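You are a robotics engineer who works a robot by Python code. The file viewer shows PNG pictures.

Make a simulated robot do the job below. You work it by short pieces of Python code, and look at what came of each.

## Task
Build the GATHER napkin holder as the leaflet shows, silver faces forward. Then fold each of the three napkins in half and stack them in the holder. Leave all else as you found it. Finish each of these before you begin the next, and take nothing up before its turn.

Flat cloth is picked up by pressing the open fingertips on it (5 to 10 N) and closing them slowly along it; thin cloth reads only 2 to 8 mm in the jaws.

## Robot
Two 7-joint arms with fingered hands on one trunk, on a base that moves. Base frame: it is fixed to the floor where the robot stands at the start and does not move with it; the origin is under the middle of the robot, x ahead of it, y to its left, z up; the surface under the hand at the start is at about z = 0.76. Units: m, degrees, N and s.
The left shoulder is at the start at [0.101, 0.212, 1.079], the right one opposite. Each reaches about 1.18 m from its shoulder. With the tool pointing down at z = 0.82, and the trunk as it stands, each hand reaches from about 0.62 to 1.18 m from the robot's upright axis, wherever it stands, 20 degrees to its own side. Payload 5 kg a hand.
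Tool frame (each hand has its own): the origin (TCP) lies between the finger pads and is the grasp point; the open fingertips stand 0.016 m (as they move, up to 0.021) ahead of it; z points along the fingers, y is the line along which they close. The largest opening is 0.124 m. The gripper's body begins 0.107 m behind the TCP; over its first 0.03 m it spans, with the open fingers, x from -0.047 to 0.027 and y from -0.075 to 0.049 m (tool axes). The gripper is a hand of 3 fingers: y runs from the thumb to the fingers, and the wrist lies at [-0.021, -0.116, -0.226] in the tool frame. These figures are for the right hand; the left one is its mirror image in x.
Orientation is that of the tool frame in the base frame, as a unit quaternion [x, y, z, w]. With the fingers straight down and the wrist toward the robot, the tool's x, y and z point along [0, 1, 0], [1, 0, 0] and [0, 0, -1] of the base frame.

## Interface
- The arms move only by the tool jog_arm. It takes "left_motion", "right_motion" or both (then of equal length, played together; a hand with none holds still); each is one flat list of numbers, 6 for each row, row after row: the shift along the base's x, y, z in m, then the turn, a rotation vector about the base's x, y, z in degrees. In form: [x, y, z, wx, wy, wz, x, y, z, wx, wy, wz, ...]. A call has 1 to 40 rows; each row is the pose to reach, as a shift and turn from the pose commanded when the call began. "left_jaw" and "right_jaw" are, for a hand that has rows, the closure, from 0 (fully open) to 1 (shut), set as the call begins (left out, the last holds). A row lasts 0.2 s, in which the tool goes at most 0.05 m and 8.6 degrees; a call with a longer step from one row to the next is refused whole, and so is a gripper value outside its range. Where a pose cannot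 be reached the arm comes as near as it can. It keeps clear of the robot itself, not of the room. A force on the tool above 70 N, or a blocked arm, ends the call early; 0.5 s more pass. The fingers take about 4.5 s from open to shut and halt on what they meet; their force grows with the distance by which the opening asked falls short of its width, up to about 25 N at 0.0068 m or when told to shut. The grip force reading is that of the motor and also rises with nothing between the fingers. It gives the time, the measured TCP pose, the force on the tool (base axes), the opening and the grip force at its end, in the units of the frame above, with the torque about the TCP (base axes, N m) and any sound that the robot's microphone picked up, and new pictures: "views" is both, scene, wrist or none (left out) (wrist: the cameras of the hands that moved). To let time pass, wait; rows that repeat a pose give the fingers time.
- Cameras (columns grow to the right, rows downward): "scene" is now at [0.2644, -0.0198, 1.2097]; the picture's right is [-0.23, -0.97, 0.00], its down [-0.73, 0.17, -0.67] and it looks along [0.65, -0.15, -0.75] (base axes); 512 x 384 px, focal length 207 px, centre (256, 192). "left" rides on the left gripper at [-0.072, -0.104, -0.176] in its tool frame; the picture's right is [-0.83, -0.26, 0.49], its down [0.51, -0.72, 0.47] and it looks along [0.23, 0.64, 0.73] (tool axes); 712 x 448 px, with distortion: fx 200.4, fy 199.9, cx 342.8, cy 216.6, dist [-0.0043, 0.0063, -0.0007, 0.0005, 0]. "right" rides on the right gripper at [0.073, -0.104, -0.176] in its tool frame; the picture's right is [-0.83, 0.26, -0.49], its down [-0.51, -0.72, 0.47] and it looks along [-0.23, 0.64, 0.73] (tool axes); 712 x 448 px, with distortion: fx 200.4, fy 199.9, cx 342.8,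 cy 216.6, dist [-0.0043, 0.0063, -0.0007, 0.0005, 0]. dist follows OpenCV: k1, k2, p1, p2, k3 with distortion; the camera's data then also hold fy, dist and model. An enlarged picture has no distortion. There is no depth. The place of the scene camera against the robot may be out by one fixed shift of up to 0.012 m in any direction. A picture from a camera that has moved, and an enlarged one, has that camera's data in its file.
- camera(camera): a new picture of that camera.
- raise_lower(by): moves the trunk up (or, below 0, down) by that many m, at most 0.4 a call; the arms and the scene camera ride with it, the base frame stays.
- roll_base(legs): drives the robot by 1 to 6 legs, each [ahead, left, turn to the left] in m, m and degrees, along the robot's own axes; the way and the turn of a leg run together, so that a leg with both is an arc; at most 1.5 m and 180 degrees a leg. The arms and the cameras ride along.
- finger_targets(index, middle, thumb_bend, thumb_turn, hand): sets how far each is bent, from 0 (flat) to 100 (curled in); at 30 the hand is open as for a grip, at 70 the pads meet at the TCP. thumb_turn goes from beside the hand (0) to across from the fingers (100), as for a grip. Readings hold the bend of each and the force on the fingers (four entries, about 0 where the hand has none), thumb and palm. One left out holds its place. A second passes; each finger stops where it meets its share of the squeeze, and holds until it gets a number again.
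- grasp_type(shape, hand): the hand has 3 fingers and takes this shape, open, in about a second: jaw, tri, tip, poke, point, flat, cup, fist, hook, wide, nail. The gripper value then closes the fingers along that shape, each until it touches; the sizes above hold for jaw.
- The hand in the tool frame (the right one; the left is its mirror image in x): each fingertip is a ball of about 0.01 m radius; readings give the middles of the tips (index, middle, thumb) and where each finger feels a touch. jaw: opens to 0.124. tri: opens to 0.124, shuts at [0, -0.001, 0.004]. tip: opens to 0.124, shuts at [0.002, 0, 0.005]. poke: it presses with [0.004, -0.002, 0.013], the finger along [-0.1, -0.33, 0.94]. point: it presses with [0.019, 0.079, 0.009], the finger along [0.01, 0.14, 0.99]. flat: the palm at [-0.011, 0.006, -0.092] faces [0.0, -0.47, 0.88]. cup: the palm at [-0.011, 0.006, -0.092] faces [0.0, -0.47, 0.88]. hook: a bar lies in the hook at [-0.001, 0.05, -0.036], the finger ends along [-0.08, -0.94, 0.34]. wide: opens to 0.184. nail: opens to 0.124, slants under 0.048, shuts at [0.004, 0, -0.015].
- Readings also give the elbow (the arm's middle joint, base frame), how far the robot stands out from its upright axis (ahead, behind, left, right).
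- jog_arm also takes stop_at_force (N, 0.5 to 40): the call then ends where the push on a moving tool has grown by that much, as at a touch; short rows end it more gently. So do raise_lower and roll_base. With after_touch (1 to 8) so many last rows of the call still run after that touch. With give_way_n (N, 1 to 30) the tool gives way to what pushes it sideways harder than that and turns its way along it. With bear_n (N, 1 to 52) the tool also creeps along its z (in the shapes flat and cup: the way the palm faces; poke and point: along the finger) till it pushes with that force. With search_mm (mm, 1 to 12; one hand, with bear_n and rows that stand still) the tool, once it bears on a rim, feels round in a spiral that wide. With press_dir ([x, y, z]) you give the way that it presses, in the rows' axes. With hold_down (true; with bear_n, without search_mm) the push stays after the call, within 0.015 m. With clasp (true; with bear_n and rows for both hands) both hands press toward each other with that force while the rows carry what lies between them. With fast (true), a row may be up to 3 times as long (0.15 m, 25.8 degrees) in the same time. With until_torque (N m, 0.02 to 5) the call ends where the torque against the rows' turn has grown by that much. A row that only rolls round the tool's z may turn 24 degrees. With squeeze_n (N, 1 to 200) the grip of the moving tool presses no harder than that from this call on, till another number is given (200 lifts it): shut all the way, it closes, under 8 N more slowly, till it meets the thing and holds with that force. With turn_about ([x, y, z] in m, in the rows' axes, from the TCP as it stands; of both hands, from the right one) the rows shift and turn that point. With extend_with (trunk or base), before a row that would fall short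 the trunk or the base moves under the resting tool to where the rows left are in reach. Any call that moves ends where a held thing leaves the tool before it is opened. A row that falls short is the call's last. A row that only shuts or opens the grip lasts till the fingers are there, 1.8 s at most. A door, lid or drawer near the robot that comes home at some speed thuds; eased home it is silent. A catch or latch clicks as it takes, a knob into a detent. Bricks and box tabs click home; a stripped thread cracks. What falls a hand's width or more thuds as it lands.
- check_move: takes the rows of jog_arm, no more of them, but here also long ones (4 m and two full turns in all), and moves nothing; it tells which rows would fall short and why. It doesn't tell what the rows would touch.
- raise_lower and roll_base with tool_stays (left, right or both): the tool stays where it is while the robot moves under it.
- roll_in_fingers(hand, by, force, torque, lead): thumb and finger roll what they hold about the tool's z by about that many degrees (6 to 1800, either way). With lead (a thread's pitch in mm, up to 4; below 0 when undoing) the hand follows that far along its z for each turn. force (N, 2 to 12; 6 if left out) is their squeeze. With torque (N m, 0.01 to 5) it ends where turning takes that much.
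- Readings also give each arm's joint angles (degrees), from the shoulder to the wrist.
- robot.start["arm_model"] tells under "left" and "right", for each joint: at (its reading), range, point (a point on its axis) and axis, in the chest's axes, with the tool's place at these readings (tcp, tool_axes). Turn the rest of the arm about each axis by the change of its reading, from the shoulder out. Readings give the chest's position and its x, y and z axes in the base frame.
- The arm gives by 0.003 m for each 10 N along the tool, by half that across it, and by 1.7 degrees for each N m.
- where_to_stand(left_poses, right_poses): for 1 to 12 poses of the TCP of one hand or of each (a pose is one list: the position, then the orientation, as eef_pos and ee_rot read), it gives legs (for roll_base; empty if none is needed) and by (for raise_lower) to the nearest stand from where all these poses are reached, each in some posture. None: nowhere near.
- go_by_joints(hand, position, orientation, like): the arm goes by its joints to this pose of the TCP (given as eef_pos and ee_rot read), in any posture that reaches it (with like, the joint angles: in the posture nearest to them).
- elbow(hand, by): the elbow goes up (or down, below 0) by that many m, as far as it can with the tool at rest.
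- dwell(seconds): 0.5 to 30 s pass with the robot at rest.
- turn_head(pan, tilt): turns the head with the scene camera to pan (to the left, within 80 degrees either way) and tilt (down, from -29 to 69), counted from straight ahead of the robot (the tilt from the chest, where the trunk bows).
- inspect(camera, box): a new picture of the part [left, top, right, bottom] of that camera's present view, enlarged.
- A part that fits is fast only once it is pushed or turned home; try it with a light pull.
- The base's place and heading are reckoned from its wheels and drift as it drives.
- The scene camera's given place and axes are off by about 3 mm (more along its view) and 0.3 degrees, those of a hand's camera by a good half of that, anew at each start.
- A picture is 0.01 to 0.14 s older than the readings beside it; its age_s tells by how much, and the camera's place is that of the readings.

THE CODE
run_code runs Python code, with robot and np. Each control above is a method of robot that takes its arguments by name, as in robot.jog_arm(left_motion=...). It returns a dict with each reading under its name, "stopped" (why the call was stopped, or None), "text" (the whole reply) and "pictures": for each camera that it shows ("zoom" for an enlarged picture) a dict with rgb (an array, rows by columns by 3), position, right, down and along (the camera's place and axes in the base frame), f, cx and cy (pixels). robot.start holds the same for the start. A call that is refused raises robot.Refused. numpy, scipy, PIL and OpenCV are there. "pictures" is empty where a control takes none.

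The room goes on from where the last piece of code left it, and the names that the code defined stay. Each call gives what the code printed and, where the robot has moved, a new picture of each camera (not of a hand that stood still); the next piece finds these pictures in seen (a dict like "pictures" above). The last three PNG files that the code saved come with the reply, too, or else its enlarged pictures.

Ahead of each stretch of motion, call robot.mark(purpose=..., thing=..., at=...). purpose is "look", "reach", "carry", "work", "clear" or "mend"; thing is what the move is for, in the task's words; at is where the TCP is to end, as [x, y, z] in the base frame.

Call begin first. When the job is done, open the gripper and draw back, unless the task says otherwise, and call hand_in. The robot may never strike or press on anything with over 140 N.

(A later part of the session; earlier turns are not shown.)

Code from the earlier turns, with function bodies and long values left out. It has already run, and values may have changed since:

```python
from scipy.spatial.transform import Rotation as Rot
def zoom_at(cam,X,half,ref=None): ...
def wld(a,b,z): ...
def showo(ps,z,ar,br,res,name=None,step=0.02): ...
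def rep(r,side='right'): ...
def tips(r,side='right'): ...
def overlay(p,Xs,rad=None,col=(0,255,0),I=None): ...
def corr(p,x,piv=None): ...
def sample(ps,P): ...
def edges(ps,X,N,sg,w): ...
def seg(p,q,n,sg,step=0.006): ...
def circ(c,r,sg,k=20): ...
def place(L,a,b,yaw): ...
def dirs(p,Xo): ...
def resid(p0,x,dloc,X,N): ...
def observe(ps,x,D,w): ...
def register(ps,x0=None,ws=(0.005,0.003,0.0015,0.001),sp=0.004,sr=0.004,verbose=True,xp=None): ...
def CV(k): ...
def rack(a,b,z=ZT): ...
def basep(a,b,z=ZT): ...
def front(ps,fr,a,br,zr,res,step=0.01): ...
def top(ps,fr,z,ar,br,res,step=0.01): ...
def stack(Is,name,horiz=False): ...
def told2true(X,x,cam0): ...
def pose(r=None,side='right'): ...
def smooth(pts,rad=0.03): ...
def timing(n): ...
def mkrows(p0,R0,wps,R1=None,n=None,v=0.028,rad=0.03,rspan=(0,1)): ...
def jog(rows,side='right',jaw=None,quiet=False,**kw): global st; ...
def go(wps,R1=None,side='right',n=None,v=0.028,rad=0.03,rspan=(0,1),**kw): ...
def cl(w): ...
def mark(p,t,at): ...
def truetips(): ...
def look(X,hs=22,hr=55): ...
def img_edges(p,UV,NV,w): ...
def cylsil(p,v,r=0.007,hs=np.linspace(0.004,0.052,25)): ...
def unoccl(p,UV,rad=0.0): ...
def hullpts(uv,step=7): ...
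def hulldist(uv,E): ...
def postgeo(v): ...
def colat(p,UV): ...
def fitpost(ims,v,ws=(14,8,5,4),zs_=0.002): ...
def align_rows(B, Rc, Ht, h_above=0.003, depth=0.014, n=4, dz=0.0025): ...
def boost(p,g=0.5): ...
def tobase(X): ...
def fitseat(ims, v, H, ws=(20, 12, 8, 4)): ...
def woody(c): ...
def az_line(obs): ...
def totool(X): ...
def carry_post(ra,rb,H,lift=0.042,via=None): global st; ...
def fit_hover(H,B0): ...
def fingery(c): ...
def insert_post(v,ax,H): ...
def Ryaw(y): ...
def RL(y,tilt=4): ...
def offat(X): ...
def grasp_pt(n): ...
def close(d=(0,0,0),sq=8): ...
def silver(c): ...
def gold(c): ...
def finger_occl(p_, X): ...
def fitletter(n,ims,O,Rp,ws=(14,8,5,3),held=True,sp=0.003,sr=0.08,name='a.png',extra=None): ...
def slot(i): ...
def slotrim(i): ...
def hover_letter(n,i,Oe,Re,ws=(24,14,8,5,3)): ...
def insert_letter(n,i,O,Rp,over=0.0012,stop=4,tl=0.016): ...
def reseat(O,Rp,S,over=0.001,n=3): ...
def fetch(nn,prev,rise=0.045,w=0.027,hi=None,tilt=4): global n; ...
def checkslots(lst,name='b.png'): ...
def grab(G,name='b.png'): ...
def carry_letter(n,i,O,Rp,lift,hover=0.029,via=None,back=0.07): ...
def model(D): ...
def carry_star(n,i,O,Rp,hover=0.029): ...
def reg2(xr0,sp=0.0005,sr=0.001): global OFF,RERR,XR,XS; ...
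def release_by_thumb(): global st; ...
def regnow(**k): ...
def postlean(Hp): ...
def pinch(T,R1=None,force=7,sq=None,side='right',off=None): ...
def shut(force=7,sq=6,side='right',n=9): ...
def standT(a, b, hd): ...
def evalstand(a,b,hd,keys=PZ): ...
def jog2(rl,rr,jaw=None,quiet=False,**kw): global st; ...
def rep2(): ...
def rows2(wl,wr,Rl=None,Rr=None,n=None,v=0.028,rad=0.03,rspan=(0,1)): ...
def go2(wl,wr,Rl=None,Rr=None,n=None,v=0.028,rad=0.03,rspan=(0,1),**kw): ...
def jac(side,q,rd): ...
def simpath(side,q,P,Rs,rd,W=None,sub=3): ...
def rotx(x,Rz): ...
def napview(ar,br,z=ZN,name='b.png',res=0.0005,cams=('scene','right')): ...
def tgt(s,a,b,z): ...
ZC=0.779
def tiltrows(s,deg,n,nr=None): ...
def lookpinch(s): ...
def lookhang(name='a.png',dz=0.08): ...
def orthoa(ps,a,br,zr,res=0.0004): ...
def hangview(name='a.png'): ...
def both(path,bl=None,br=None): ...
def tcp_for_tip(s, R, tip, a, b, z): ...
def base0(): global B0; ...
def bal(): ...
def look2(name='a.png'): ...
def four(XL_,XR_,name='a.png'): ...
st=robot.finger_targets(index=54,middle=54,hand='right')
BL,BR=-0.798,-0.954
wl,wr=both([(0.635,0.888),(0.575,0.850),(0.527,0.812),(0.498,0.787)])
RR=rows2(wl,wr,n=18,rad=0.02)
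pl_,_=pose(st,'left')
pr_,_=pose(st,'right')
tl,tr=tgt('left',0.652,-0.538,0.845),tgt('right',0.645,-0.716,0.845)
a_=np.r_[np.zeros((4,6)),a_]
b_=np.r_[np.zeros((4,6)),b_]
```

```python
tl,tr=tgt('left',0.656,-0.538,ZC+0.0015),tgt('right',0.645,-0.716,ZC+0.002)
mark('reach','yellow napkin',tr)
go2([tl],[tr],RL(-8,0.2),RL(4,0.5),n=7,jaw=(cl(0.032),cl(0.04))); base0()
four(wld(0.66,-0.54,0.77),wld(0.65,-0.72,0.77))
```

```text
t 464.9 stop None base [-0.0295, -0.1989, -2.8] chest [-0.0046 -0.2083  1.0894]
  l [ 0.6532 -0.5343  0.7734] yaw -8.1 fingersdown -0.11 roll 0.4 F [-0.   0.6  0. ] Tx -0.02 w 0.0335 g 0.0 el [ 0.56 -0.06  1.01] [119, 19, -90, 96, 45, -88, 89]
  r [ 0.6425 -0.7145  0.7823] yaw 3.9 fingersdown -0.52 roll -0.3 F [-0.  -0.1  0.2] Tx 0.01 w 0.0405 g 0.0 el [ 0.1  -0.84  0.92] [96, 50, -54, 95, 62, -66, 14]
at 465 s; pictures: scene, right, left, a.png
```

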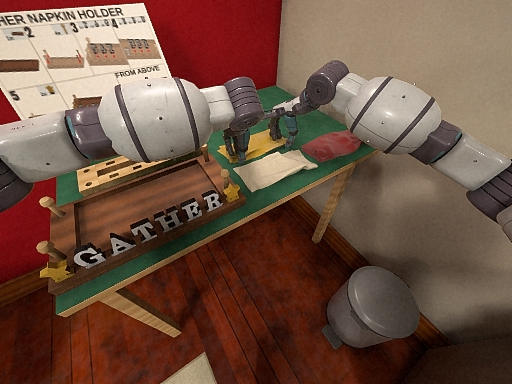

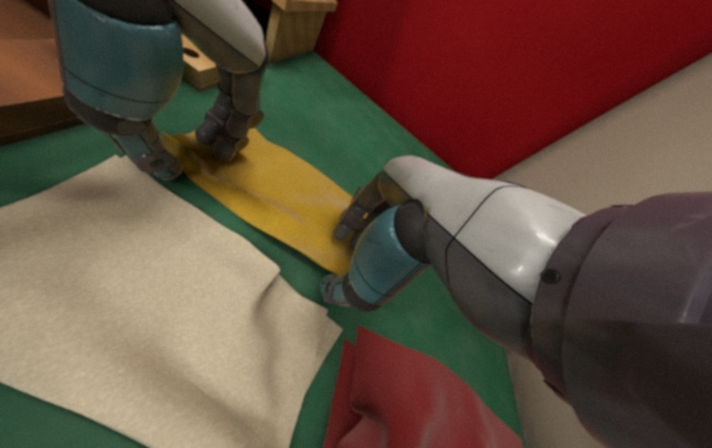

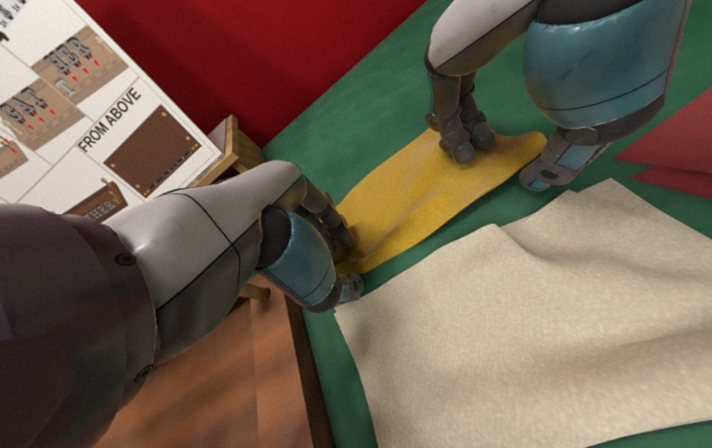

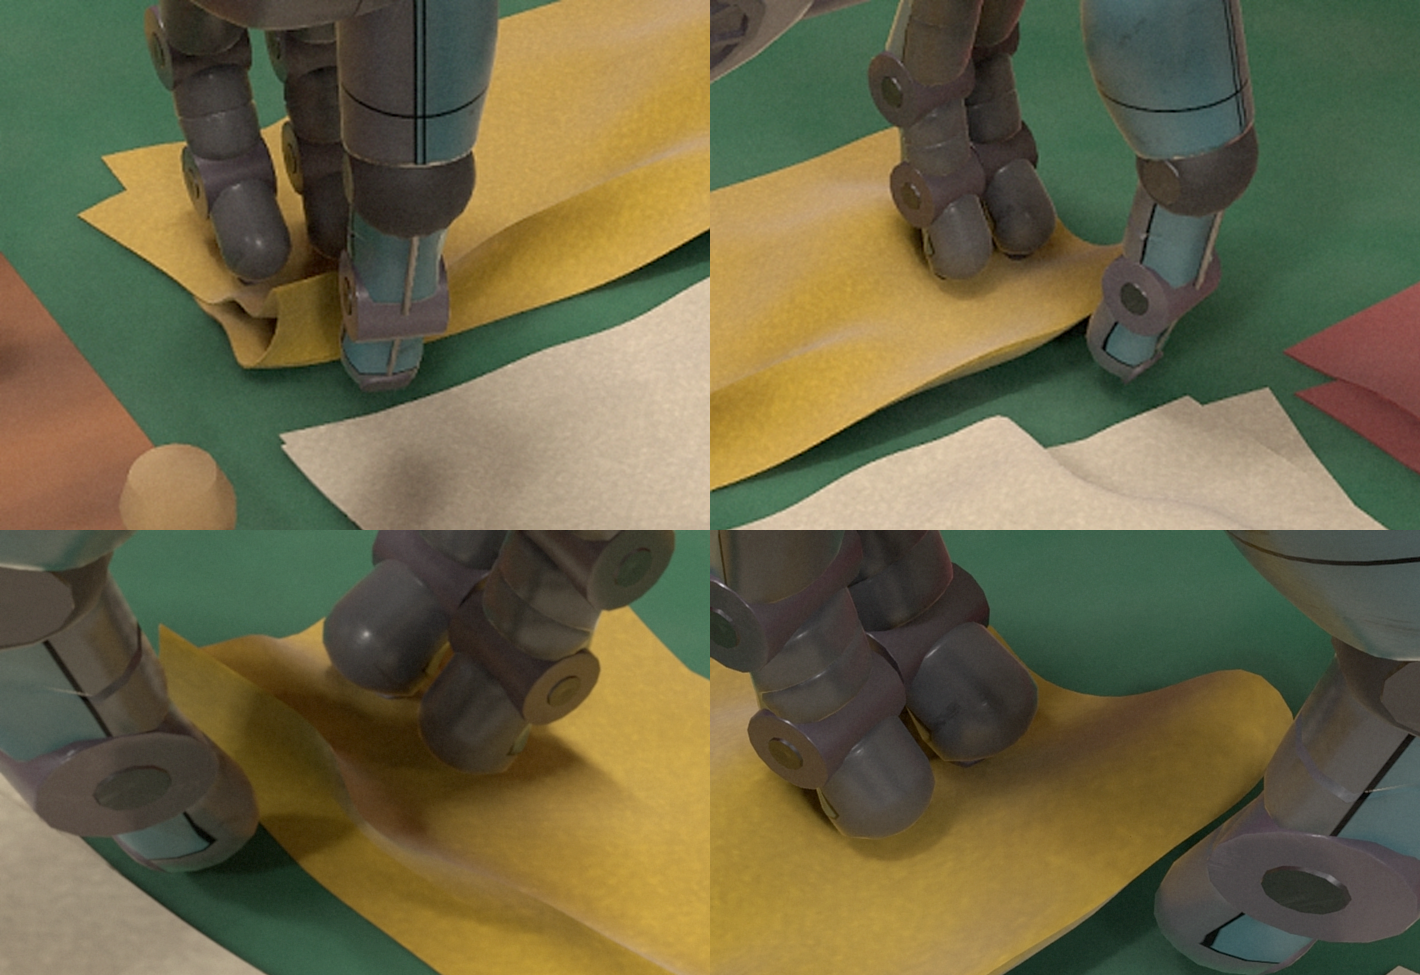

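```python
rep2()
print(st.keys())
```

```text
t 464.9 stop None base [-0.0295, -0.1989, -2.8] chest [-0.0046 -0.2083  1.0894]
  l [ 0.6532 -0.5343  0.7734] yaw -8.1 fingersdown -0.11 roll 0.4 F [-0.   0.6  0. ] Tx -0.02 w 0.0335 g 0.0 el [ 0.56 -0.06  1.01] [119, 19, -90, 96, 45, -88, 89]
  r [ 0.6425 -0.7145  0.7823] yaw 3.9 fingersdown -0.52 roll -0.3 F [-0.  -0.1  0.2] Tx 0.01 w 0.0405 g 0.0 el [ 0.1  -0.84  0.92] [96, 50, -54, 95, 62, -66, 14]
dict_keys(['stopped', 'text', 'clock', 'left_eef_pos', 'left_ee_rot', 'left_force', 'left_ft_torque', 'left_width', 'left_gripper_force', 'left_shape', 'left_bend', 'left_finger forces', 'left_fingertips', 'left_joint angles', 'left_elbow', 'right_eef_pos', 'right_ee_rot', 'right_force', 'right_ft_torque', 'right_width', 'right_gripper_force', 'right_shape', 'right_bend', 'right_finger forces', 'right_fingertips', 'right_joint angles', 'right_elbow', "left joints allow a turn about the tool's z of", "right joints allow a turn about the tool's z of", 'trunk travel left (down, up)', 'robot x, y, heading', 'stands out', 'chest position', 'chest axes', 'head pan, tilt', 'pictures'])
at 465 s; pictures: none, as the robot has not moved
```

```python
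r=robot.camera(camera='scene'); 
from PIL import Image
Image.fromarray(r['pictures']['scene']['rgb']).resize((1024,768)).save('s.png')
pl,_=pose(st,'left'); pr,_=pose(st,'right')
a=zoom_at('right',pl,70); b=zoom_at('left',pr,70); c=zoom_at('scene',(pl+pr)/2,70)
stack([a['rgb'],b['rgb']],'a.png',True)
Image.fromarray(c['rgb']).save('b.png')
print(st['text'])
```

```text
clock: 464.9
left_eef_pos: [0.7781, -0.3268, 0.7734]
left_ee_rot: [0.653, 0.757, 0.003, -0.002]
left_force: [-0.2, 0.6, 0.0]
left_ft_torque: [-0.11, -0.04, -0.06]
left_width: 0.0335
left_gripper_force: 0.0
left_shape: jaw
left_bend: [60.0, 60.0, 59.0, 100.0]
left_finger forces: [0.0, 0.0, 0.1, 0.0, 0.0, 0.1]
left_fingertips: [[-0.0088, 0.025, 0.0045], [0.0149, 0.0255, 0.0045], [-0.0002, -0.0268, 0.0033]]
left_joint angles: [118.7, 18.6, -89.5, 95.5, 45.2, -88.2, 89.2]
left_elbow: [0.548, 0.1042, 1.0141]
right_eef_pos: [0.819, -0.5026, 0.7823]
right_ee_rot: [0.571, 0.821, 0.002, 0.005]
right_force: [0.0, -0.1, 0.2]
right_ft_torque: [-0.01, 0.01, 0.0]
right_width: 0.0405
right_gripper_force: 0.0
right_shape: jaw
right_bend: [57.0, 57.0, 57.0, 100.0]
right_finger forces: [0.1, 0.1, 0.0, 0.0, 0.1, 0.0]
right_fingertips: [[0.008, 0.0297, 0.0046], [-0.0158, 0.0289, 0.0057], [0.0002, -0.0314, 0.0029]]
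right_joint angles: [95.6, 49.9, -54.1, 94.8, 62.1, -65.7, 14.2]
right_elbow: [0.3349, -0.775, 0.925]
left joints allow a turn about the tool's z of: [230.0, -100.0]
right joints allow a turn about the tool's z of: [50.0, -170.0]
trunk travel left (down, up): [-0.266, 0.297]
robot x, y, heading: [-0.0295, -0.1989, -2.8]
stands out: [0.94, 0.3, 0.4, 0.65]
chest position: [0.0547, -0.201, 1.0894]
chest axes: [[0.8018, -0.0414, -0.5962], [0.0516, 0.9987, 0.0001], [0.5954, -0.0308, 0.8028]]
head pan, tilt: [-13.2, 48.2]
at 465 s; pictures: s.png, a.png, b.png
```

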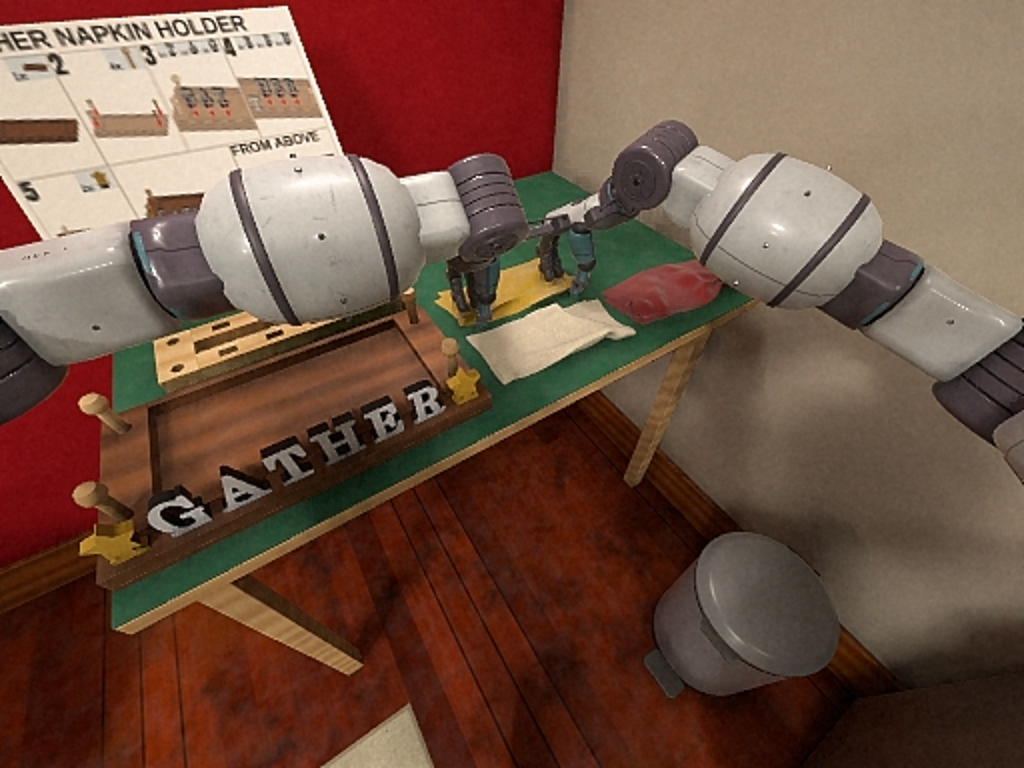

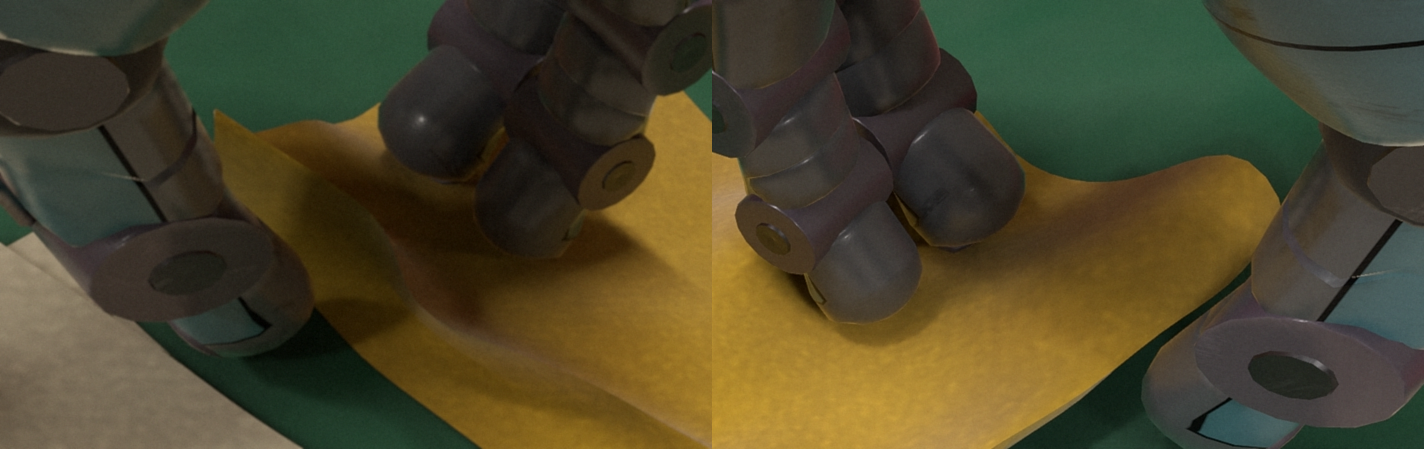

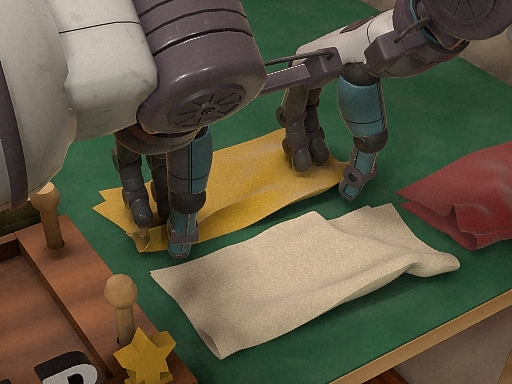

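```python
mark('reach','yellow napkin',wld(0.653,-0.534,0.7715))
jog2([[0,0,-0.0012,0,0,0],[0,0,-0.0018,0,0,0]],[[0,0,-0.0018,0,0,0],[0,0,-0.0026,0,0,0]])
bal()
```

```text
t 465.9 stop None base [-0.0296, -0.1989, -2.8] chest [-0.0049 -0.2081  1.0894]
  l [ 0.6528 -0.5339  0.7721] yaw -8.1 fingersdown -0.27 roll 0.4 F [0.1 1.  2.3] Tx -0.03 w 0.0335 g 0.1 el [ 0.55 -0.06  1.01] [119, 19, -90, 96, 45, -88, 89]
  r [ 0.6418 -0.7147  0.7796] yaw 3.9 fingersdown -0.58 roll -0.4 F [ 0.1 -0.4  1.3] Tx -0.02 w 0.0405 g 0.1 el [ 0.1  -0.84  0.92] [95, 50, -54, 95, 62, -65, 14]
   left Fz 2.3 cop y mm 14 [[-0.0088, 0.025, 0.0045], [0.0146, 0.0257, 0.0054], [-0.0002, -0.0268, 0.0033]] [0.0, 0.0, 0.0, 0.0, 0.1, 0.0] None
   right Fz 1.1 cop y mm 18 [[0.008, 0.0297, 0.0046], [-0.0158, 0.0289, 0.0057], [0.0002, -0.0314, 0.0029]] [0.0, 0.1, 0.1, 0.1, 0.1, 0.0] None
at 466 s; pictures: scene
```

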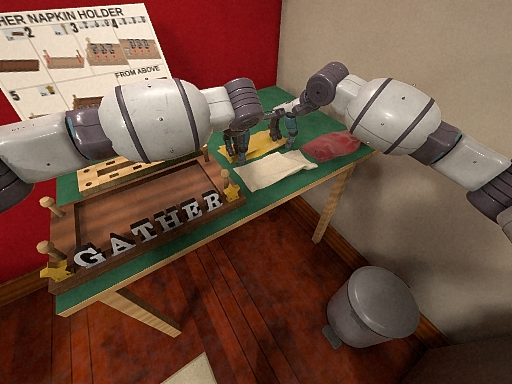

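```python
mark('work','yellow napkin',wld(0.665,-0.534,0.772))
n=10
def closerows(s,dy,dz,deg,n=10,nr=7):
    M=Rot.from_quat(st[s+'_ee_rot']).as_matrix(); y=M[:,1].copy(); y[2]=0; y/=np.linalg.norm(y)
    u=np.minimum(np.arange(1,n+1)/nr,1)
    R_=tiltrows(s,deg,n,nr); R_[:,:3]=np.outer(u,y*dy)+np.outer(np.minimum(u*3,1),[0,0,dz]); return R_
rl=closerows('left',0.011,0.0,0.3,nr=6); rr=closerows('right',-0.012,-0.0006,0.3,nr=7)
# sign check of the tilt: which way does fingersdown go
for s,r_ in (('left',rl),('right',rr)):
    M=(Rot.from_rotvec(r_[-1,3:],degrees=True)*Rot.from_quat(st[s+'_ee_rot'])).as_matrix(); print(s,np.degrees(np.arcsin(-M[2,1])))
jog2(rl,rr,jaw=(1.0,1.0),squeeze_n=10)
bal()
pl,_=pose(st,'left'); pr,_=pose(st,'right')
a=zoom_at('right',pl,70); b=zoom_at('left',pr,70); c=zoom_at('scene',(pl+pr)/2,70)
stack([a['rgb'],b['rgb']],'a.png',True)
Image.fromarray(c['rgb']).resize((1024,768)).save('b.png')
```

```text
left 0.027694248493640033
right -0.2806977090619455
t 468.4 stop None base [-0.0296, -0.1989, -2.8] chest [-0.0051 -0.2078  1.0895]
  l [ 0.6636 -0.5353  0.7726] yaw -8.1 fingersdown -0.11 roll 0.4 F [-1.5  0.3  2.1] Tx 0.04 w 0.0 g 10.3 el [ 0.55 -0.06  1.02] [119, 18, -90, 94, 46, -87, 88]
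  r [ 0.6307 -0.7155  0.781 ] yaw 3.9 fingersdown -0.38 roll -0.2 F [ 1.7 -0.4  3.8] Tx -0.05 w 0.0 g 10.0 el [ 0.09 -0.84  0.93] [95, 51, -54, 96, 62, -66, 15]
   left Fz 2.1 cop y mm -17 [[-0.0088, 0.0036, 0.005], [0.0156, 0.0033, 0.0054], [0.0005, -0.0138, 0.0039]] [0.0, 0.0, 0.0, 0.0, 0.1, 0.0] [-1.38, 0.0, 2.36]
   right Fz 3.6 cop y mm 13 [[0.0084, 0.0057, 0.005], [-0.0157, 0.0031, 0.0055], [-0.0002, -0.0135, 0.0042]] [0.0, 0.1, 0.0, 0.0, 0.0, 0.0] [1.73, 0.47, 3.61]
at 468 s; pictures: scene, right, left, a.png, b.png
```

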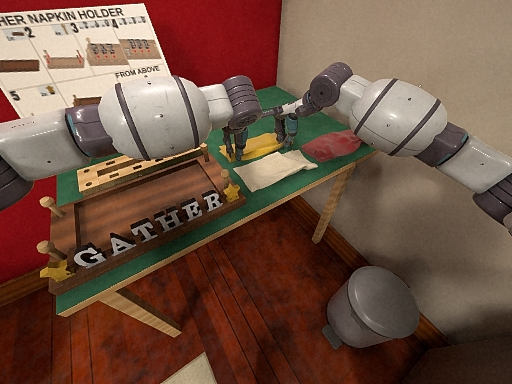

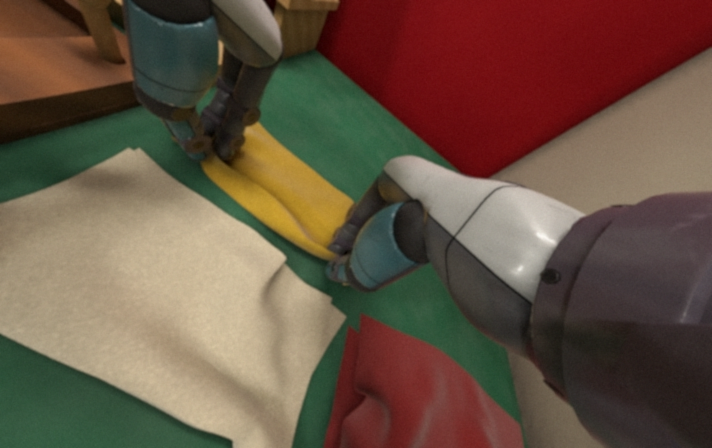

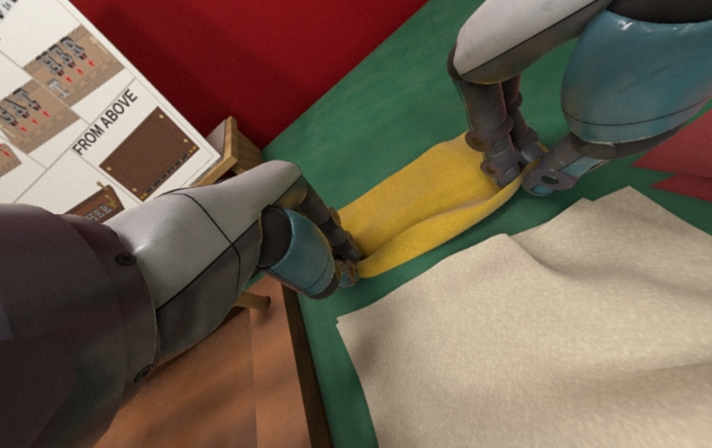

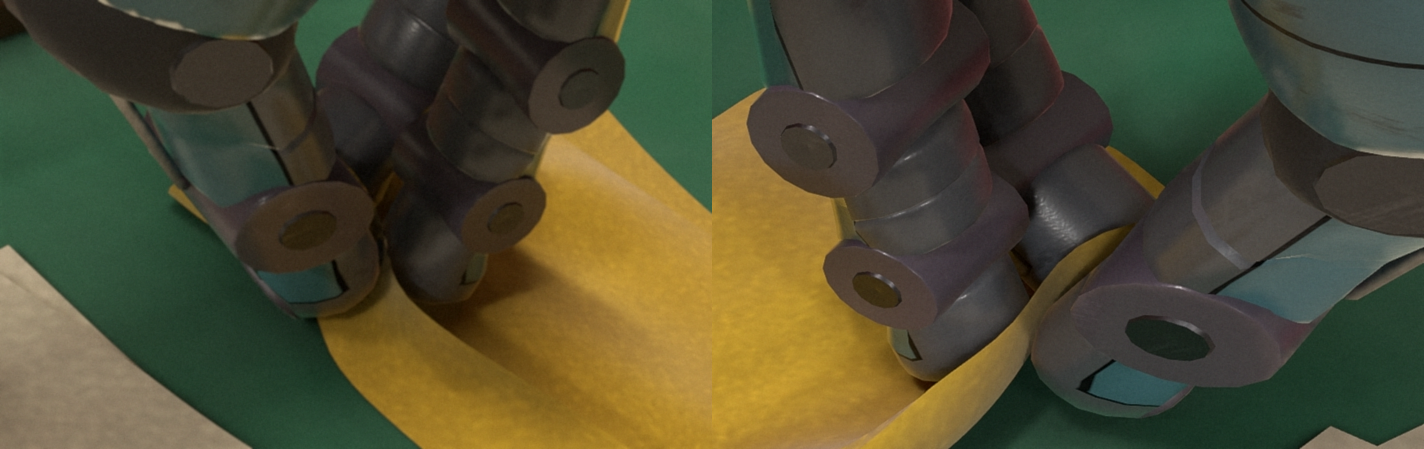

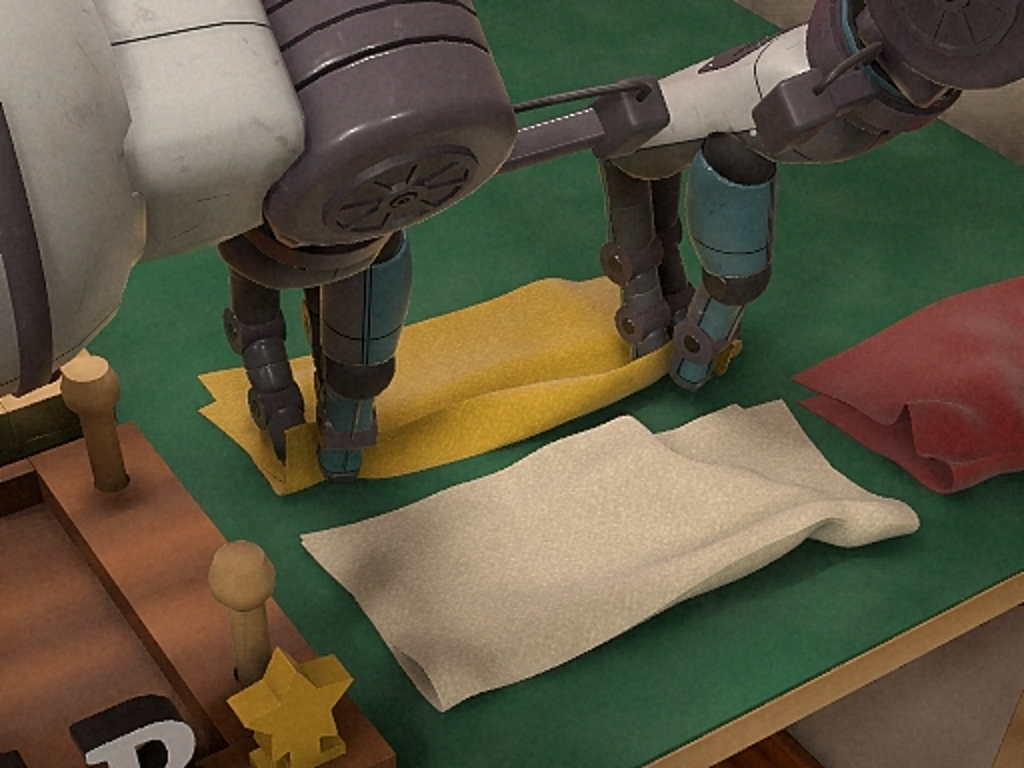

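```python
BL,BR=-0.539,-0.715
mark('carry','yellow napkin',tgt('left',0.67,BL,0.93))
wl=[tgt('left',0.667,-0.540,0.805),tgt('left',0.672,BL,0.86),tgt('left',0.672,BL,0.93)]
wr=[tgt('right',0.64,-0.717,0.805),tgt('right',0.665,BR,0.86),tgt('right',0.672,BR,0.93)]
go2(wl,wr,RL(-8,0),RL(0,0),n=11)
_=hangview()
```

```text
t 471.0 stop None base [-0.0296, -0.1989, -2.8] chest [-0.0047 -0.2079  1.0891]
  l [ 0.6691 -0.5339  0.9218] yaw -8.1 fingersdown 0.48 roll 0.0 F [0.2 0.9 0. ] Tx -0.01 w 0.0 g 10.0 el [ 0.56 -0.06  1.09] [128, 18, -83, 93, 55, -94, 83]
  r [ 0.6688 -0.713   0.929 ] yaw 0.5 fingersdown -0.09 roll 0.1 F [-0.1 -0.1  0. ] Tx -0.0 w 0.0 g 9.7 el [ 0.16 -0.83  0.99] [108, 46, -53, 91, 65, -78, 17]
[ 0.6719 -0.5384  0.9288] [ 0.6715 -0.7146  0.928 ]
at 471 s; pictures: scene, right, left, a.png
```

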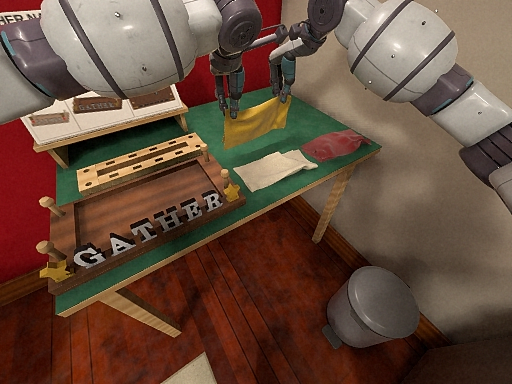

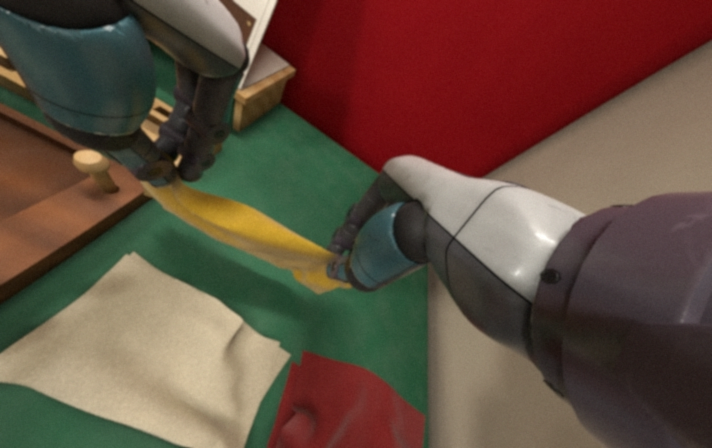

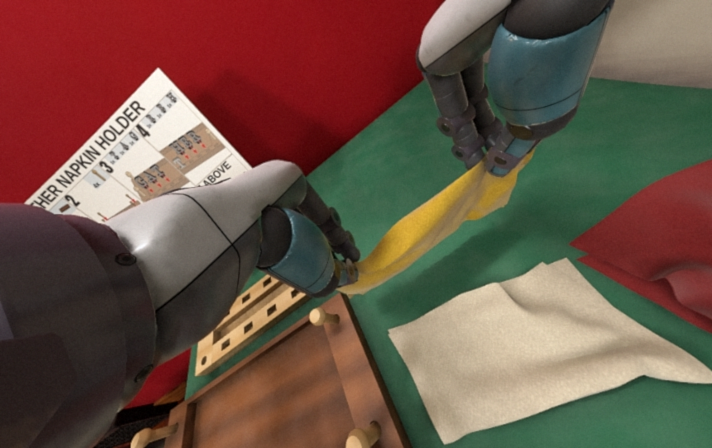

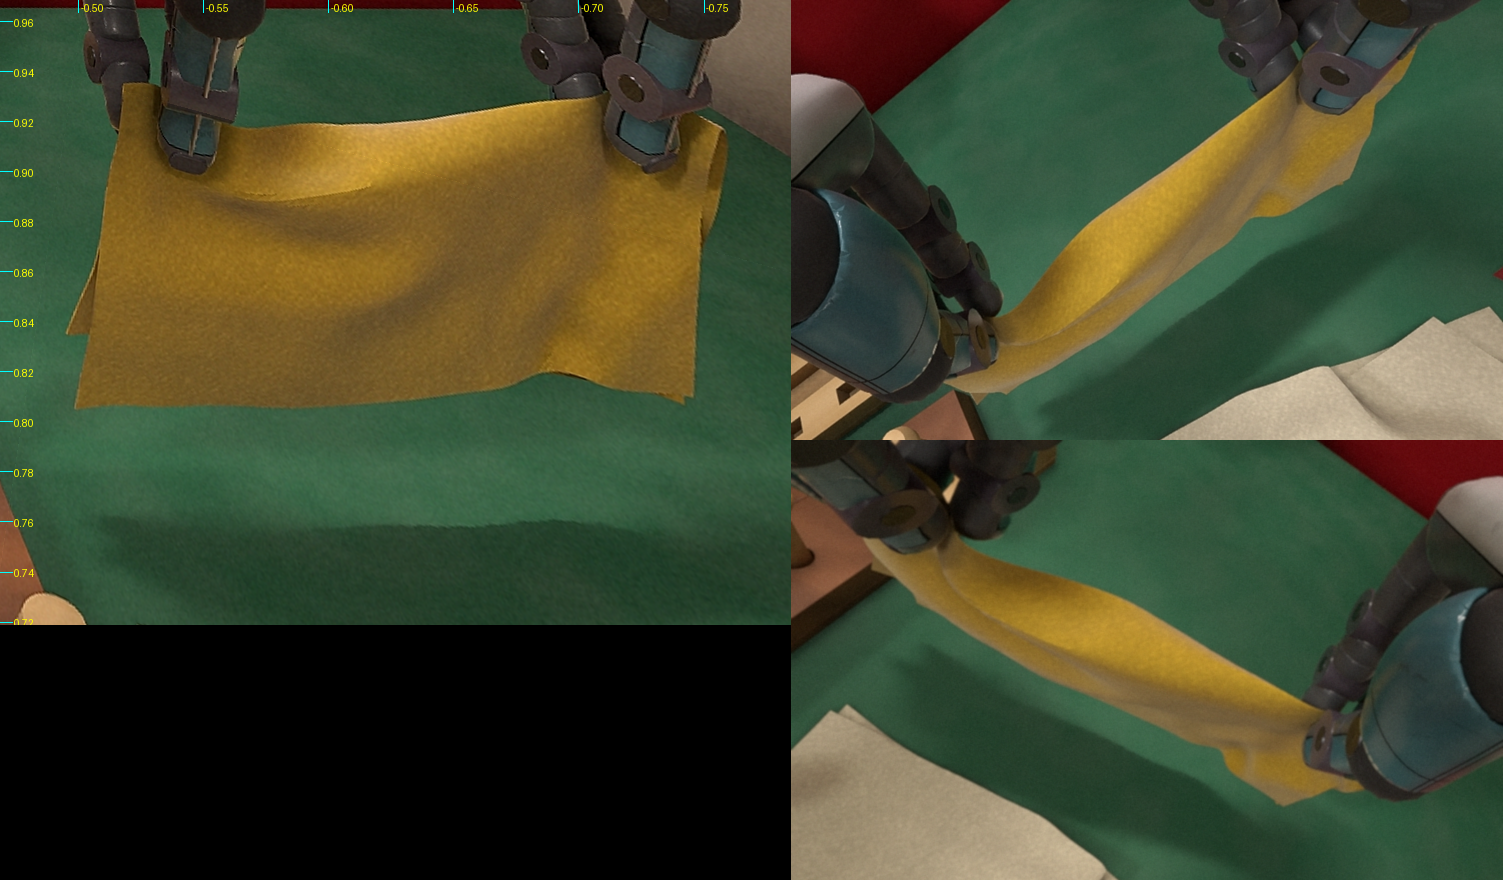

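```python
TL,TR=-0.1535,-0.3295
def carrypath(p):  # p: (a, frac along b, z)
    return [tgt('left',a,BL+f*(TL-BL),z) for a,f,z in p],[tgt('right',a,BR+f*(TR-BR),z) for a,f,z in p]
wl,wr=carrypath([(0.66,0.03,0.995),(0.56,0.72,1.0),(0.535,1,0.985),(0.525,1,0.905)])
for yl in (-15,-25,-35):
    rl,rr=rows2(wl,wr,RL(yl,0),RL(0,0),v=0.028,rad=0.04)
    r=robot.check_move(left_motion=[float(x) for x in np.ravel(rl)],right_motion=[float(x) for x in np.ravel(rr)])
    print(yl,len(rl),r['text'][:900])
print([j['range'] for j in robot.start['arm_model']['left']['joints']] if 'joints' in robot.start['arm_model']['left'] else robot.start['arm_model']['left'])
```

```text
-15 19 left hand would fall short: row 18, 19 (row 18: joint 4 at its end (1 is at the shoulder); short by 0.008 m and 0.0 degrees; the last pose is in reach with the trunk moved by 0.05 m; with extend_with the robot looks for a place from which the rows are in reach)
left fingertips at the last pose, as now bent (base frame): [[0.548, -0.004, 0.893], [0.546, 0.021, 0.893], [0.531, 0.005, 0.894]]
right fingertips at the last pose, as now bent (base frame): [[0.596, -0.158, 0.901], [0.6, -0.181, 0.901], [0.582, -0.17, 0.902]]
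-25 19 every row is in reach
left fingertips at the last pose, as now bent (base frame): [[0.546, -0.005, 0.893], [0.549, 0.02, 0.893], [0.531, 0.007, 0.894]]
right fingertips at the last pose, as now bent (base frame): [[0.596, -0.158, 0.901], [0.6, -0.181, 0.901], [0.582, -0.17, 0.902]]
-35 19 every row is in reach
left fingertips at the last pose, as now bent (base frame): [[0.545, -0.005, 0.893], [0.552, 0.019, 0.893], [0.531, 0.009, 0.894]]
right fingertips at the last pose, as now bent (base frame): [[0.596, -0.158, 0.901], [0.6, -0.181, 0.901], [0.582, -0.17, 0.902]]
{'at': [81.45, 48.86, -26.99, 119.89, 47.39, -98.28, 39.88], 'range': [[-66.0, 170.0], [-23.0, 147.0], [-147.0, 147.0], [2.0, 144.0], [-164.0, 164.0], [-115.0, 115.0], [-172.0, 172.0]], 'point': [[0.02, 0.1279, 0.0], [0.02, 0.2117, 0.0], [0.1134, 0.3198, -0.014], [0.3481, 0.5613, -0.017], [0.3886, 0.4898, 0.1034], [0.4138, 0.2993, 0.3343], [0.4664, 0.2995, 0.3183]], 'axis': [[0.0, -1.0, 0.0], [0.1487, 0.0, 0.9889], [-0.6506, -0.7531, 0.0978], [0.5961, -0.5862, -0.5486], [-0.0837, 0.6342, -0.7687], [-0.1841, -0.7679, -0.6135], [-0.9571, -0.0021, 0.2899]], 'slides': [False, False, False, False, False, False, False], 'tcp': [0.6403, 0.2785, 0.2205], 'tool_axes': [[-0.0023, 1.0, -0.0003], [0.8075, 0.002, 0.5899], [0.5899, 0.0011, -0.8075]]}
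at 474 s; pictures: scene
```

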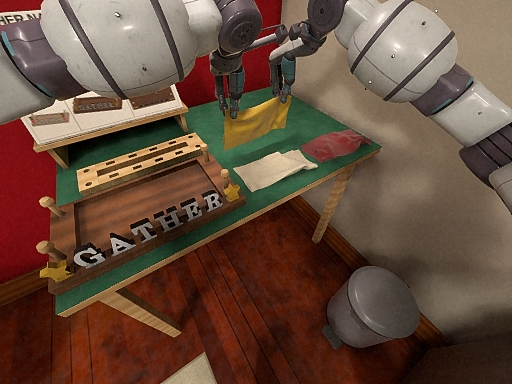

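```python
wl,wr=carrypath([(0.665,0.02,1.0),(0.58,0.80,1.005),(0.545,1,0.99),(0.528,1,0.903)])
mark('carry','yellow napkin',wl[-1])
rl,rr=rows2(wl,wr,RL(-24,0),RL(0,0),v=0.024,rad=0.04)
r=robot.check_move(left_motion=[float(x) for x in np.ravel(rl)],right_motion=[float(x) for x in np.ravel(rr)]); print(len(rl),r['text'][:100])
assert r['text'].startswith('every')
jog2(rl,rr)
_=hangview()
```

```text
23 every row is in reach
left fingertips at the last pose, as now bent (base frame): [[0.549, -0.004, 0
t 478.7 stop None base [-0.0296, -0.1989, -2.8] chest [-0.0045 -0.2084  1.0879]
  l [ 0.5257 -0.1492  0.8965] yaw -24.0 fingersdown -0.08 roll 0.1 F [0.1 0.5 0.3] Tx -0.05 w 0.0 g 9.8 el [0.39 0.36 1.07] [122, 74, -76, 144, 62, -81, 66]
  r [ 0.5253 -0.3285  0.9031] yaw -0.1 fingersdown -0.02 roll 0.2 F [-0.1  0.3 -0.1] Tx -0.0 w 0.0 g 10.1 el [ 0.27 -0.75  0.98] [112, 29, -68, 127, 53, -97, 67]
[ 0.5285 -0.1537  0.9035] [ 0.528  -0.3301  0.9021]
at 479 s; pictures: scene, right, left, a.png
```

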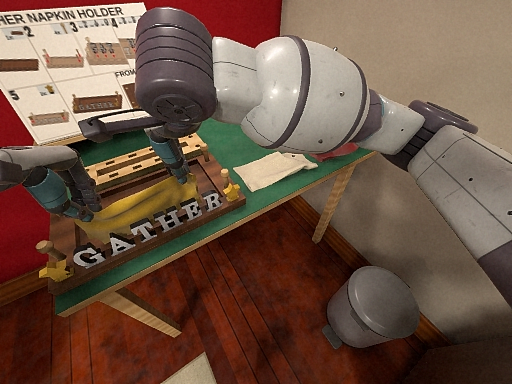

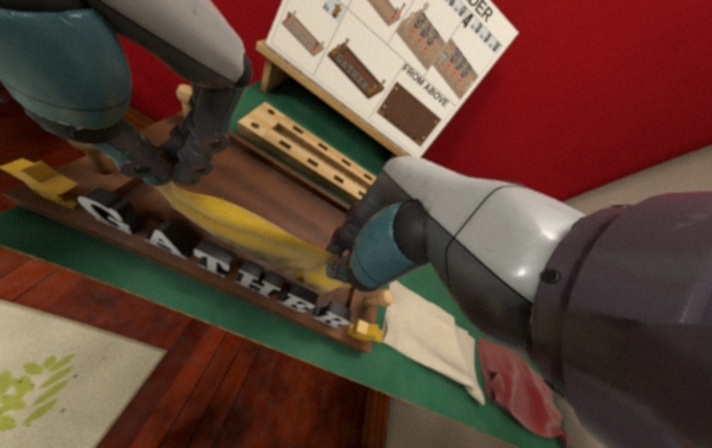

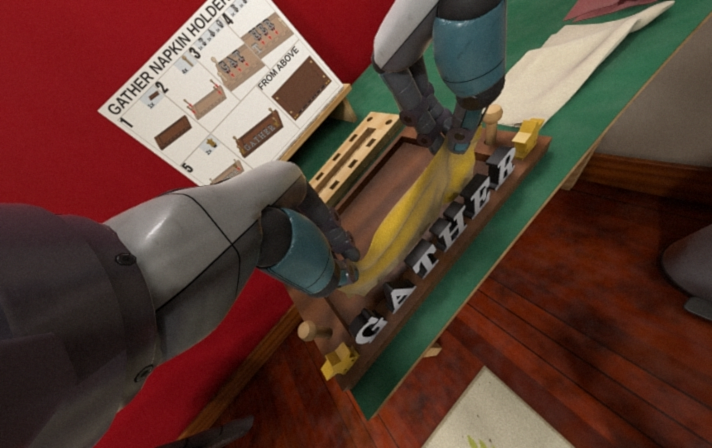

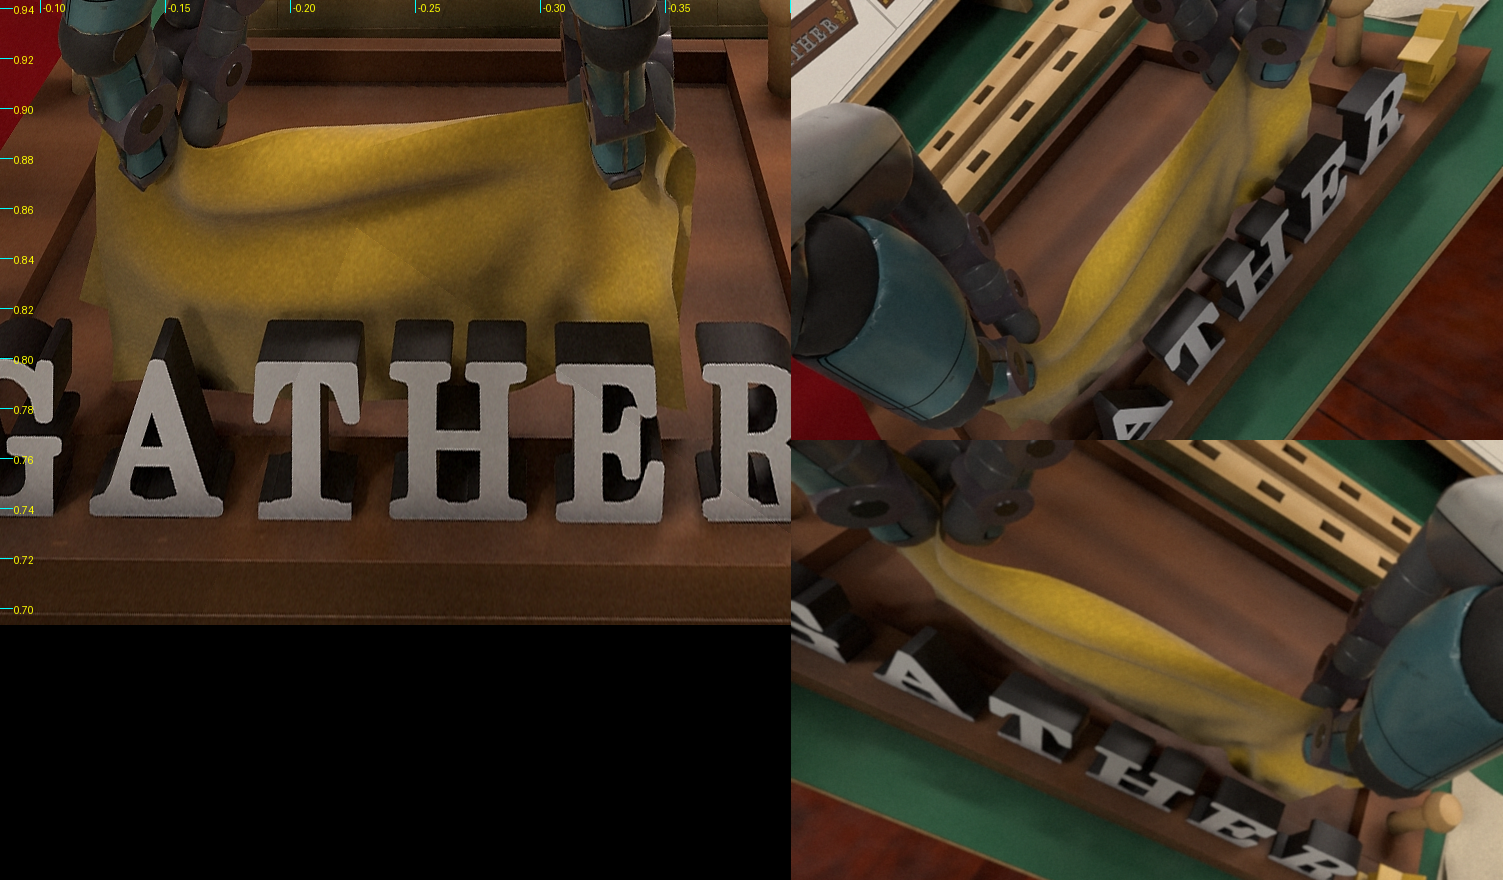

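```python
LAY=[(0.531,0.893),(0.553,0.880),(0.585,0.860),(0.625,0.830),(0.652,0.806),(0.668,0.793)]
wl,wr=both(LAY,TL+0.001,TR-0.001)
mark('carry','yellow napkin',wl[-1])
rl,rr=rows2(wl,wr,RL(-8,0),RL(2,0),n=16,rad=0.02)
r=robot.check_move(left_motion=[float(x) for x in np.ravel(rl)],right_motion=[float(x) for x in np.ravel(rr)]); print(len(rl),r['text'][:100])
assert r['text'].startswith('every')
jog2(rl,rr)
napview((0.47,0.73),(-0.44,-0.05),z=0.77,name='b.png',res=0.0006,cams=('scene','left','right'))
```

```text
16 every row is in reach
left fingertips at the last pose, as now bent (base frame): [[0.685, 0.038, 0.
t 482.7 stop None base [-0.0296, -0.1989, -2.8] chest [-0.0049 -0.2084  1.0896]
  l [ 0.6652 -0.1489  0.7863] yaw -8.0 fingersdown 0.19 roll -0.3 F [0.1 0.5 2.2] Tx 0.12 w 0.0 g 10.5 el [0.43 0.31 1.02] [111, 66, -82, 125, 47, -77, 74]
  r [ 0.665  -0.3288  0.7948] yaw 2.1 fingersdown 0.23 roll 0.1 F [-0.1  0.   0.3] Tx 0.02 w 0.0 g 9.9 el [ 0.29 -0.71  0.94] [107, 23, -74, 105, 44, -81, 56]
at 483 s; pictures: scene, right, left, b.png
```

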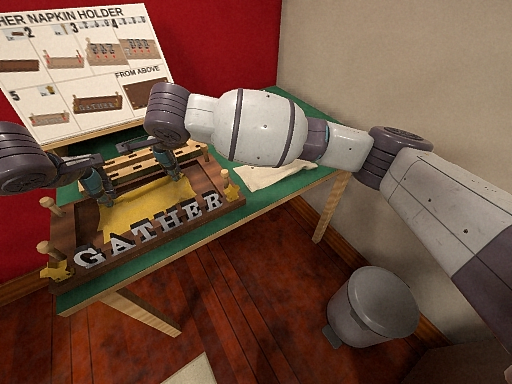

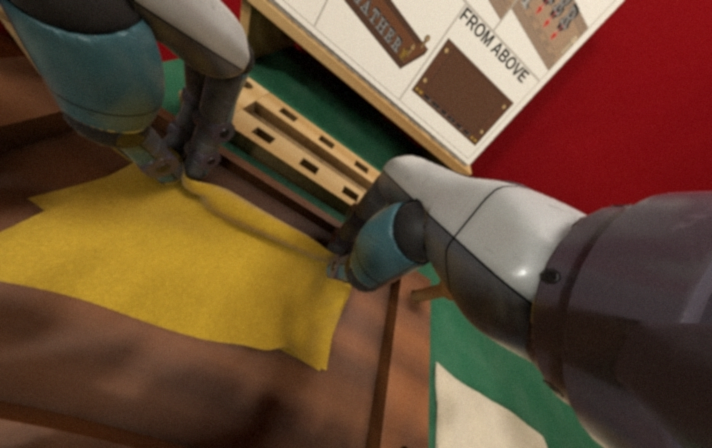

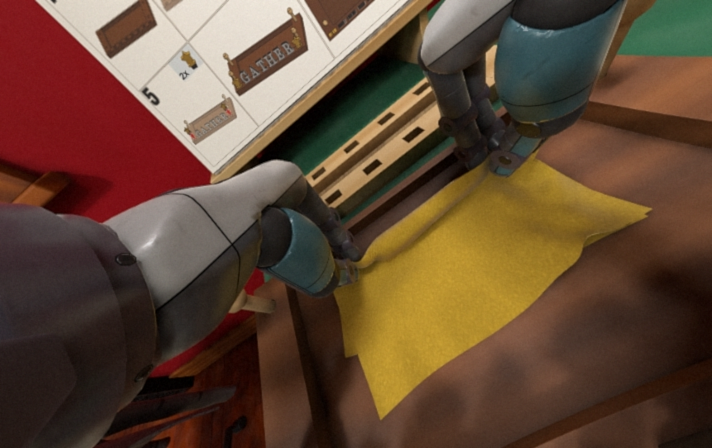

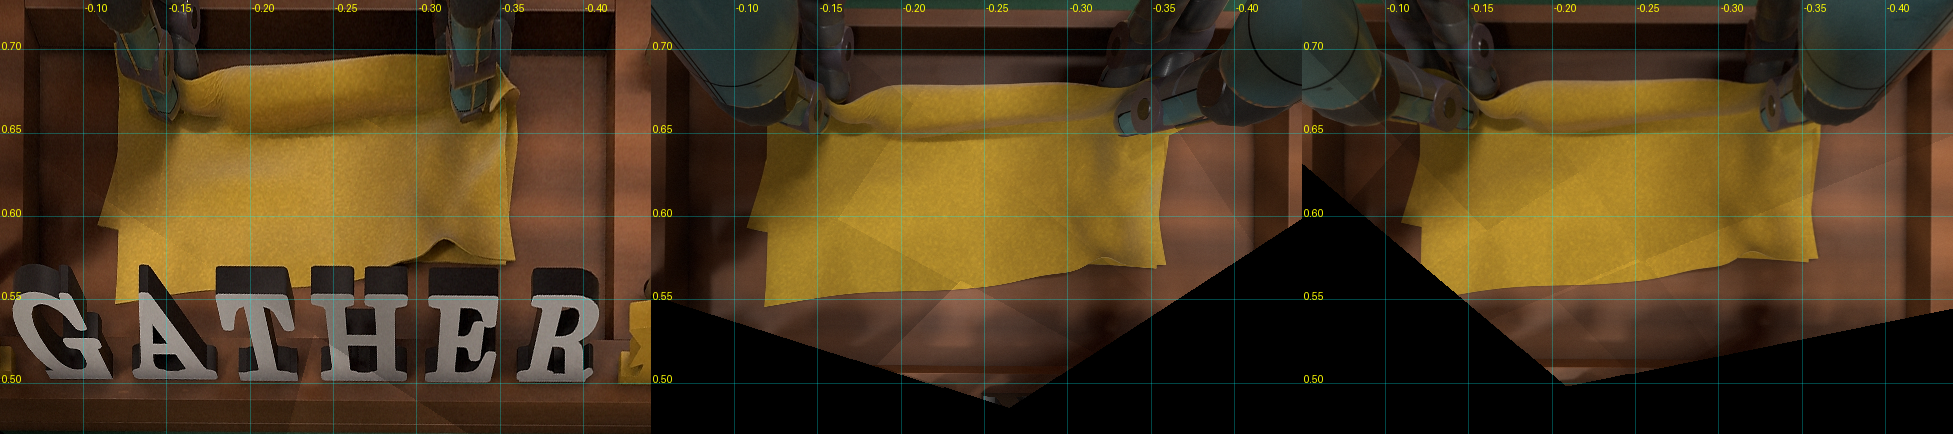

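```python
ZT=0.7935
wl,wr=both([(0.665,0.7952),(0.642,0.7952)],TL+0.001,TR-0.001)
mark('carry','yellow napkin',wl[-1])
go2(wl,wr,n=6,rad=0.002)
napview((0.49,0.72),(-0.42,-0.06),z=0.775,name='b.png',res=0.00056,cams=('scene','left','right'))
```

```text
t 484.1 stop None base [-0.0296, -0.1988, -2.8] chest [-0.0048 -0.2082  1.0894]
  l [ 0.6389 -0.148   0.788 ] yaw -8.0 fingersdown 0.10 roll -0.2 F [-0.1  0.9  0.6] Tx -0.06 w 0.0 g 9.8 el [0.42 0.32 1.03] [112, 68, -82, 129, 46, -79, 77]
  r [ 0.6401 -0.3288  0.7963] yaw 1.9 fingersdown 0.07 roll 0.1 F [0.2 0.2 0.2] Tx 0.04 w 0.0 g 9.5 el [ 0.28 -0.72  0.94] [107, 25, -74, 109, 44, -82, 58]
at 484 s; pictures: scene, right, left, b.png
```

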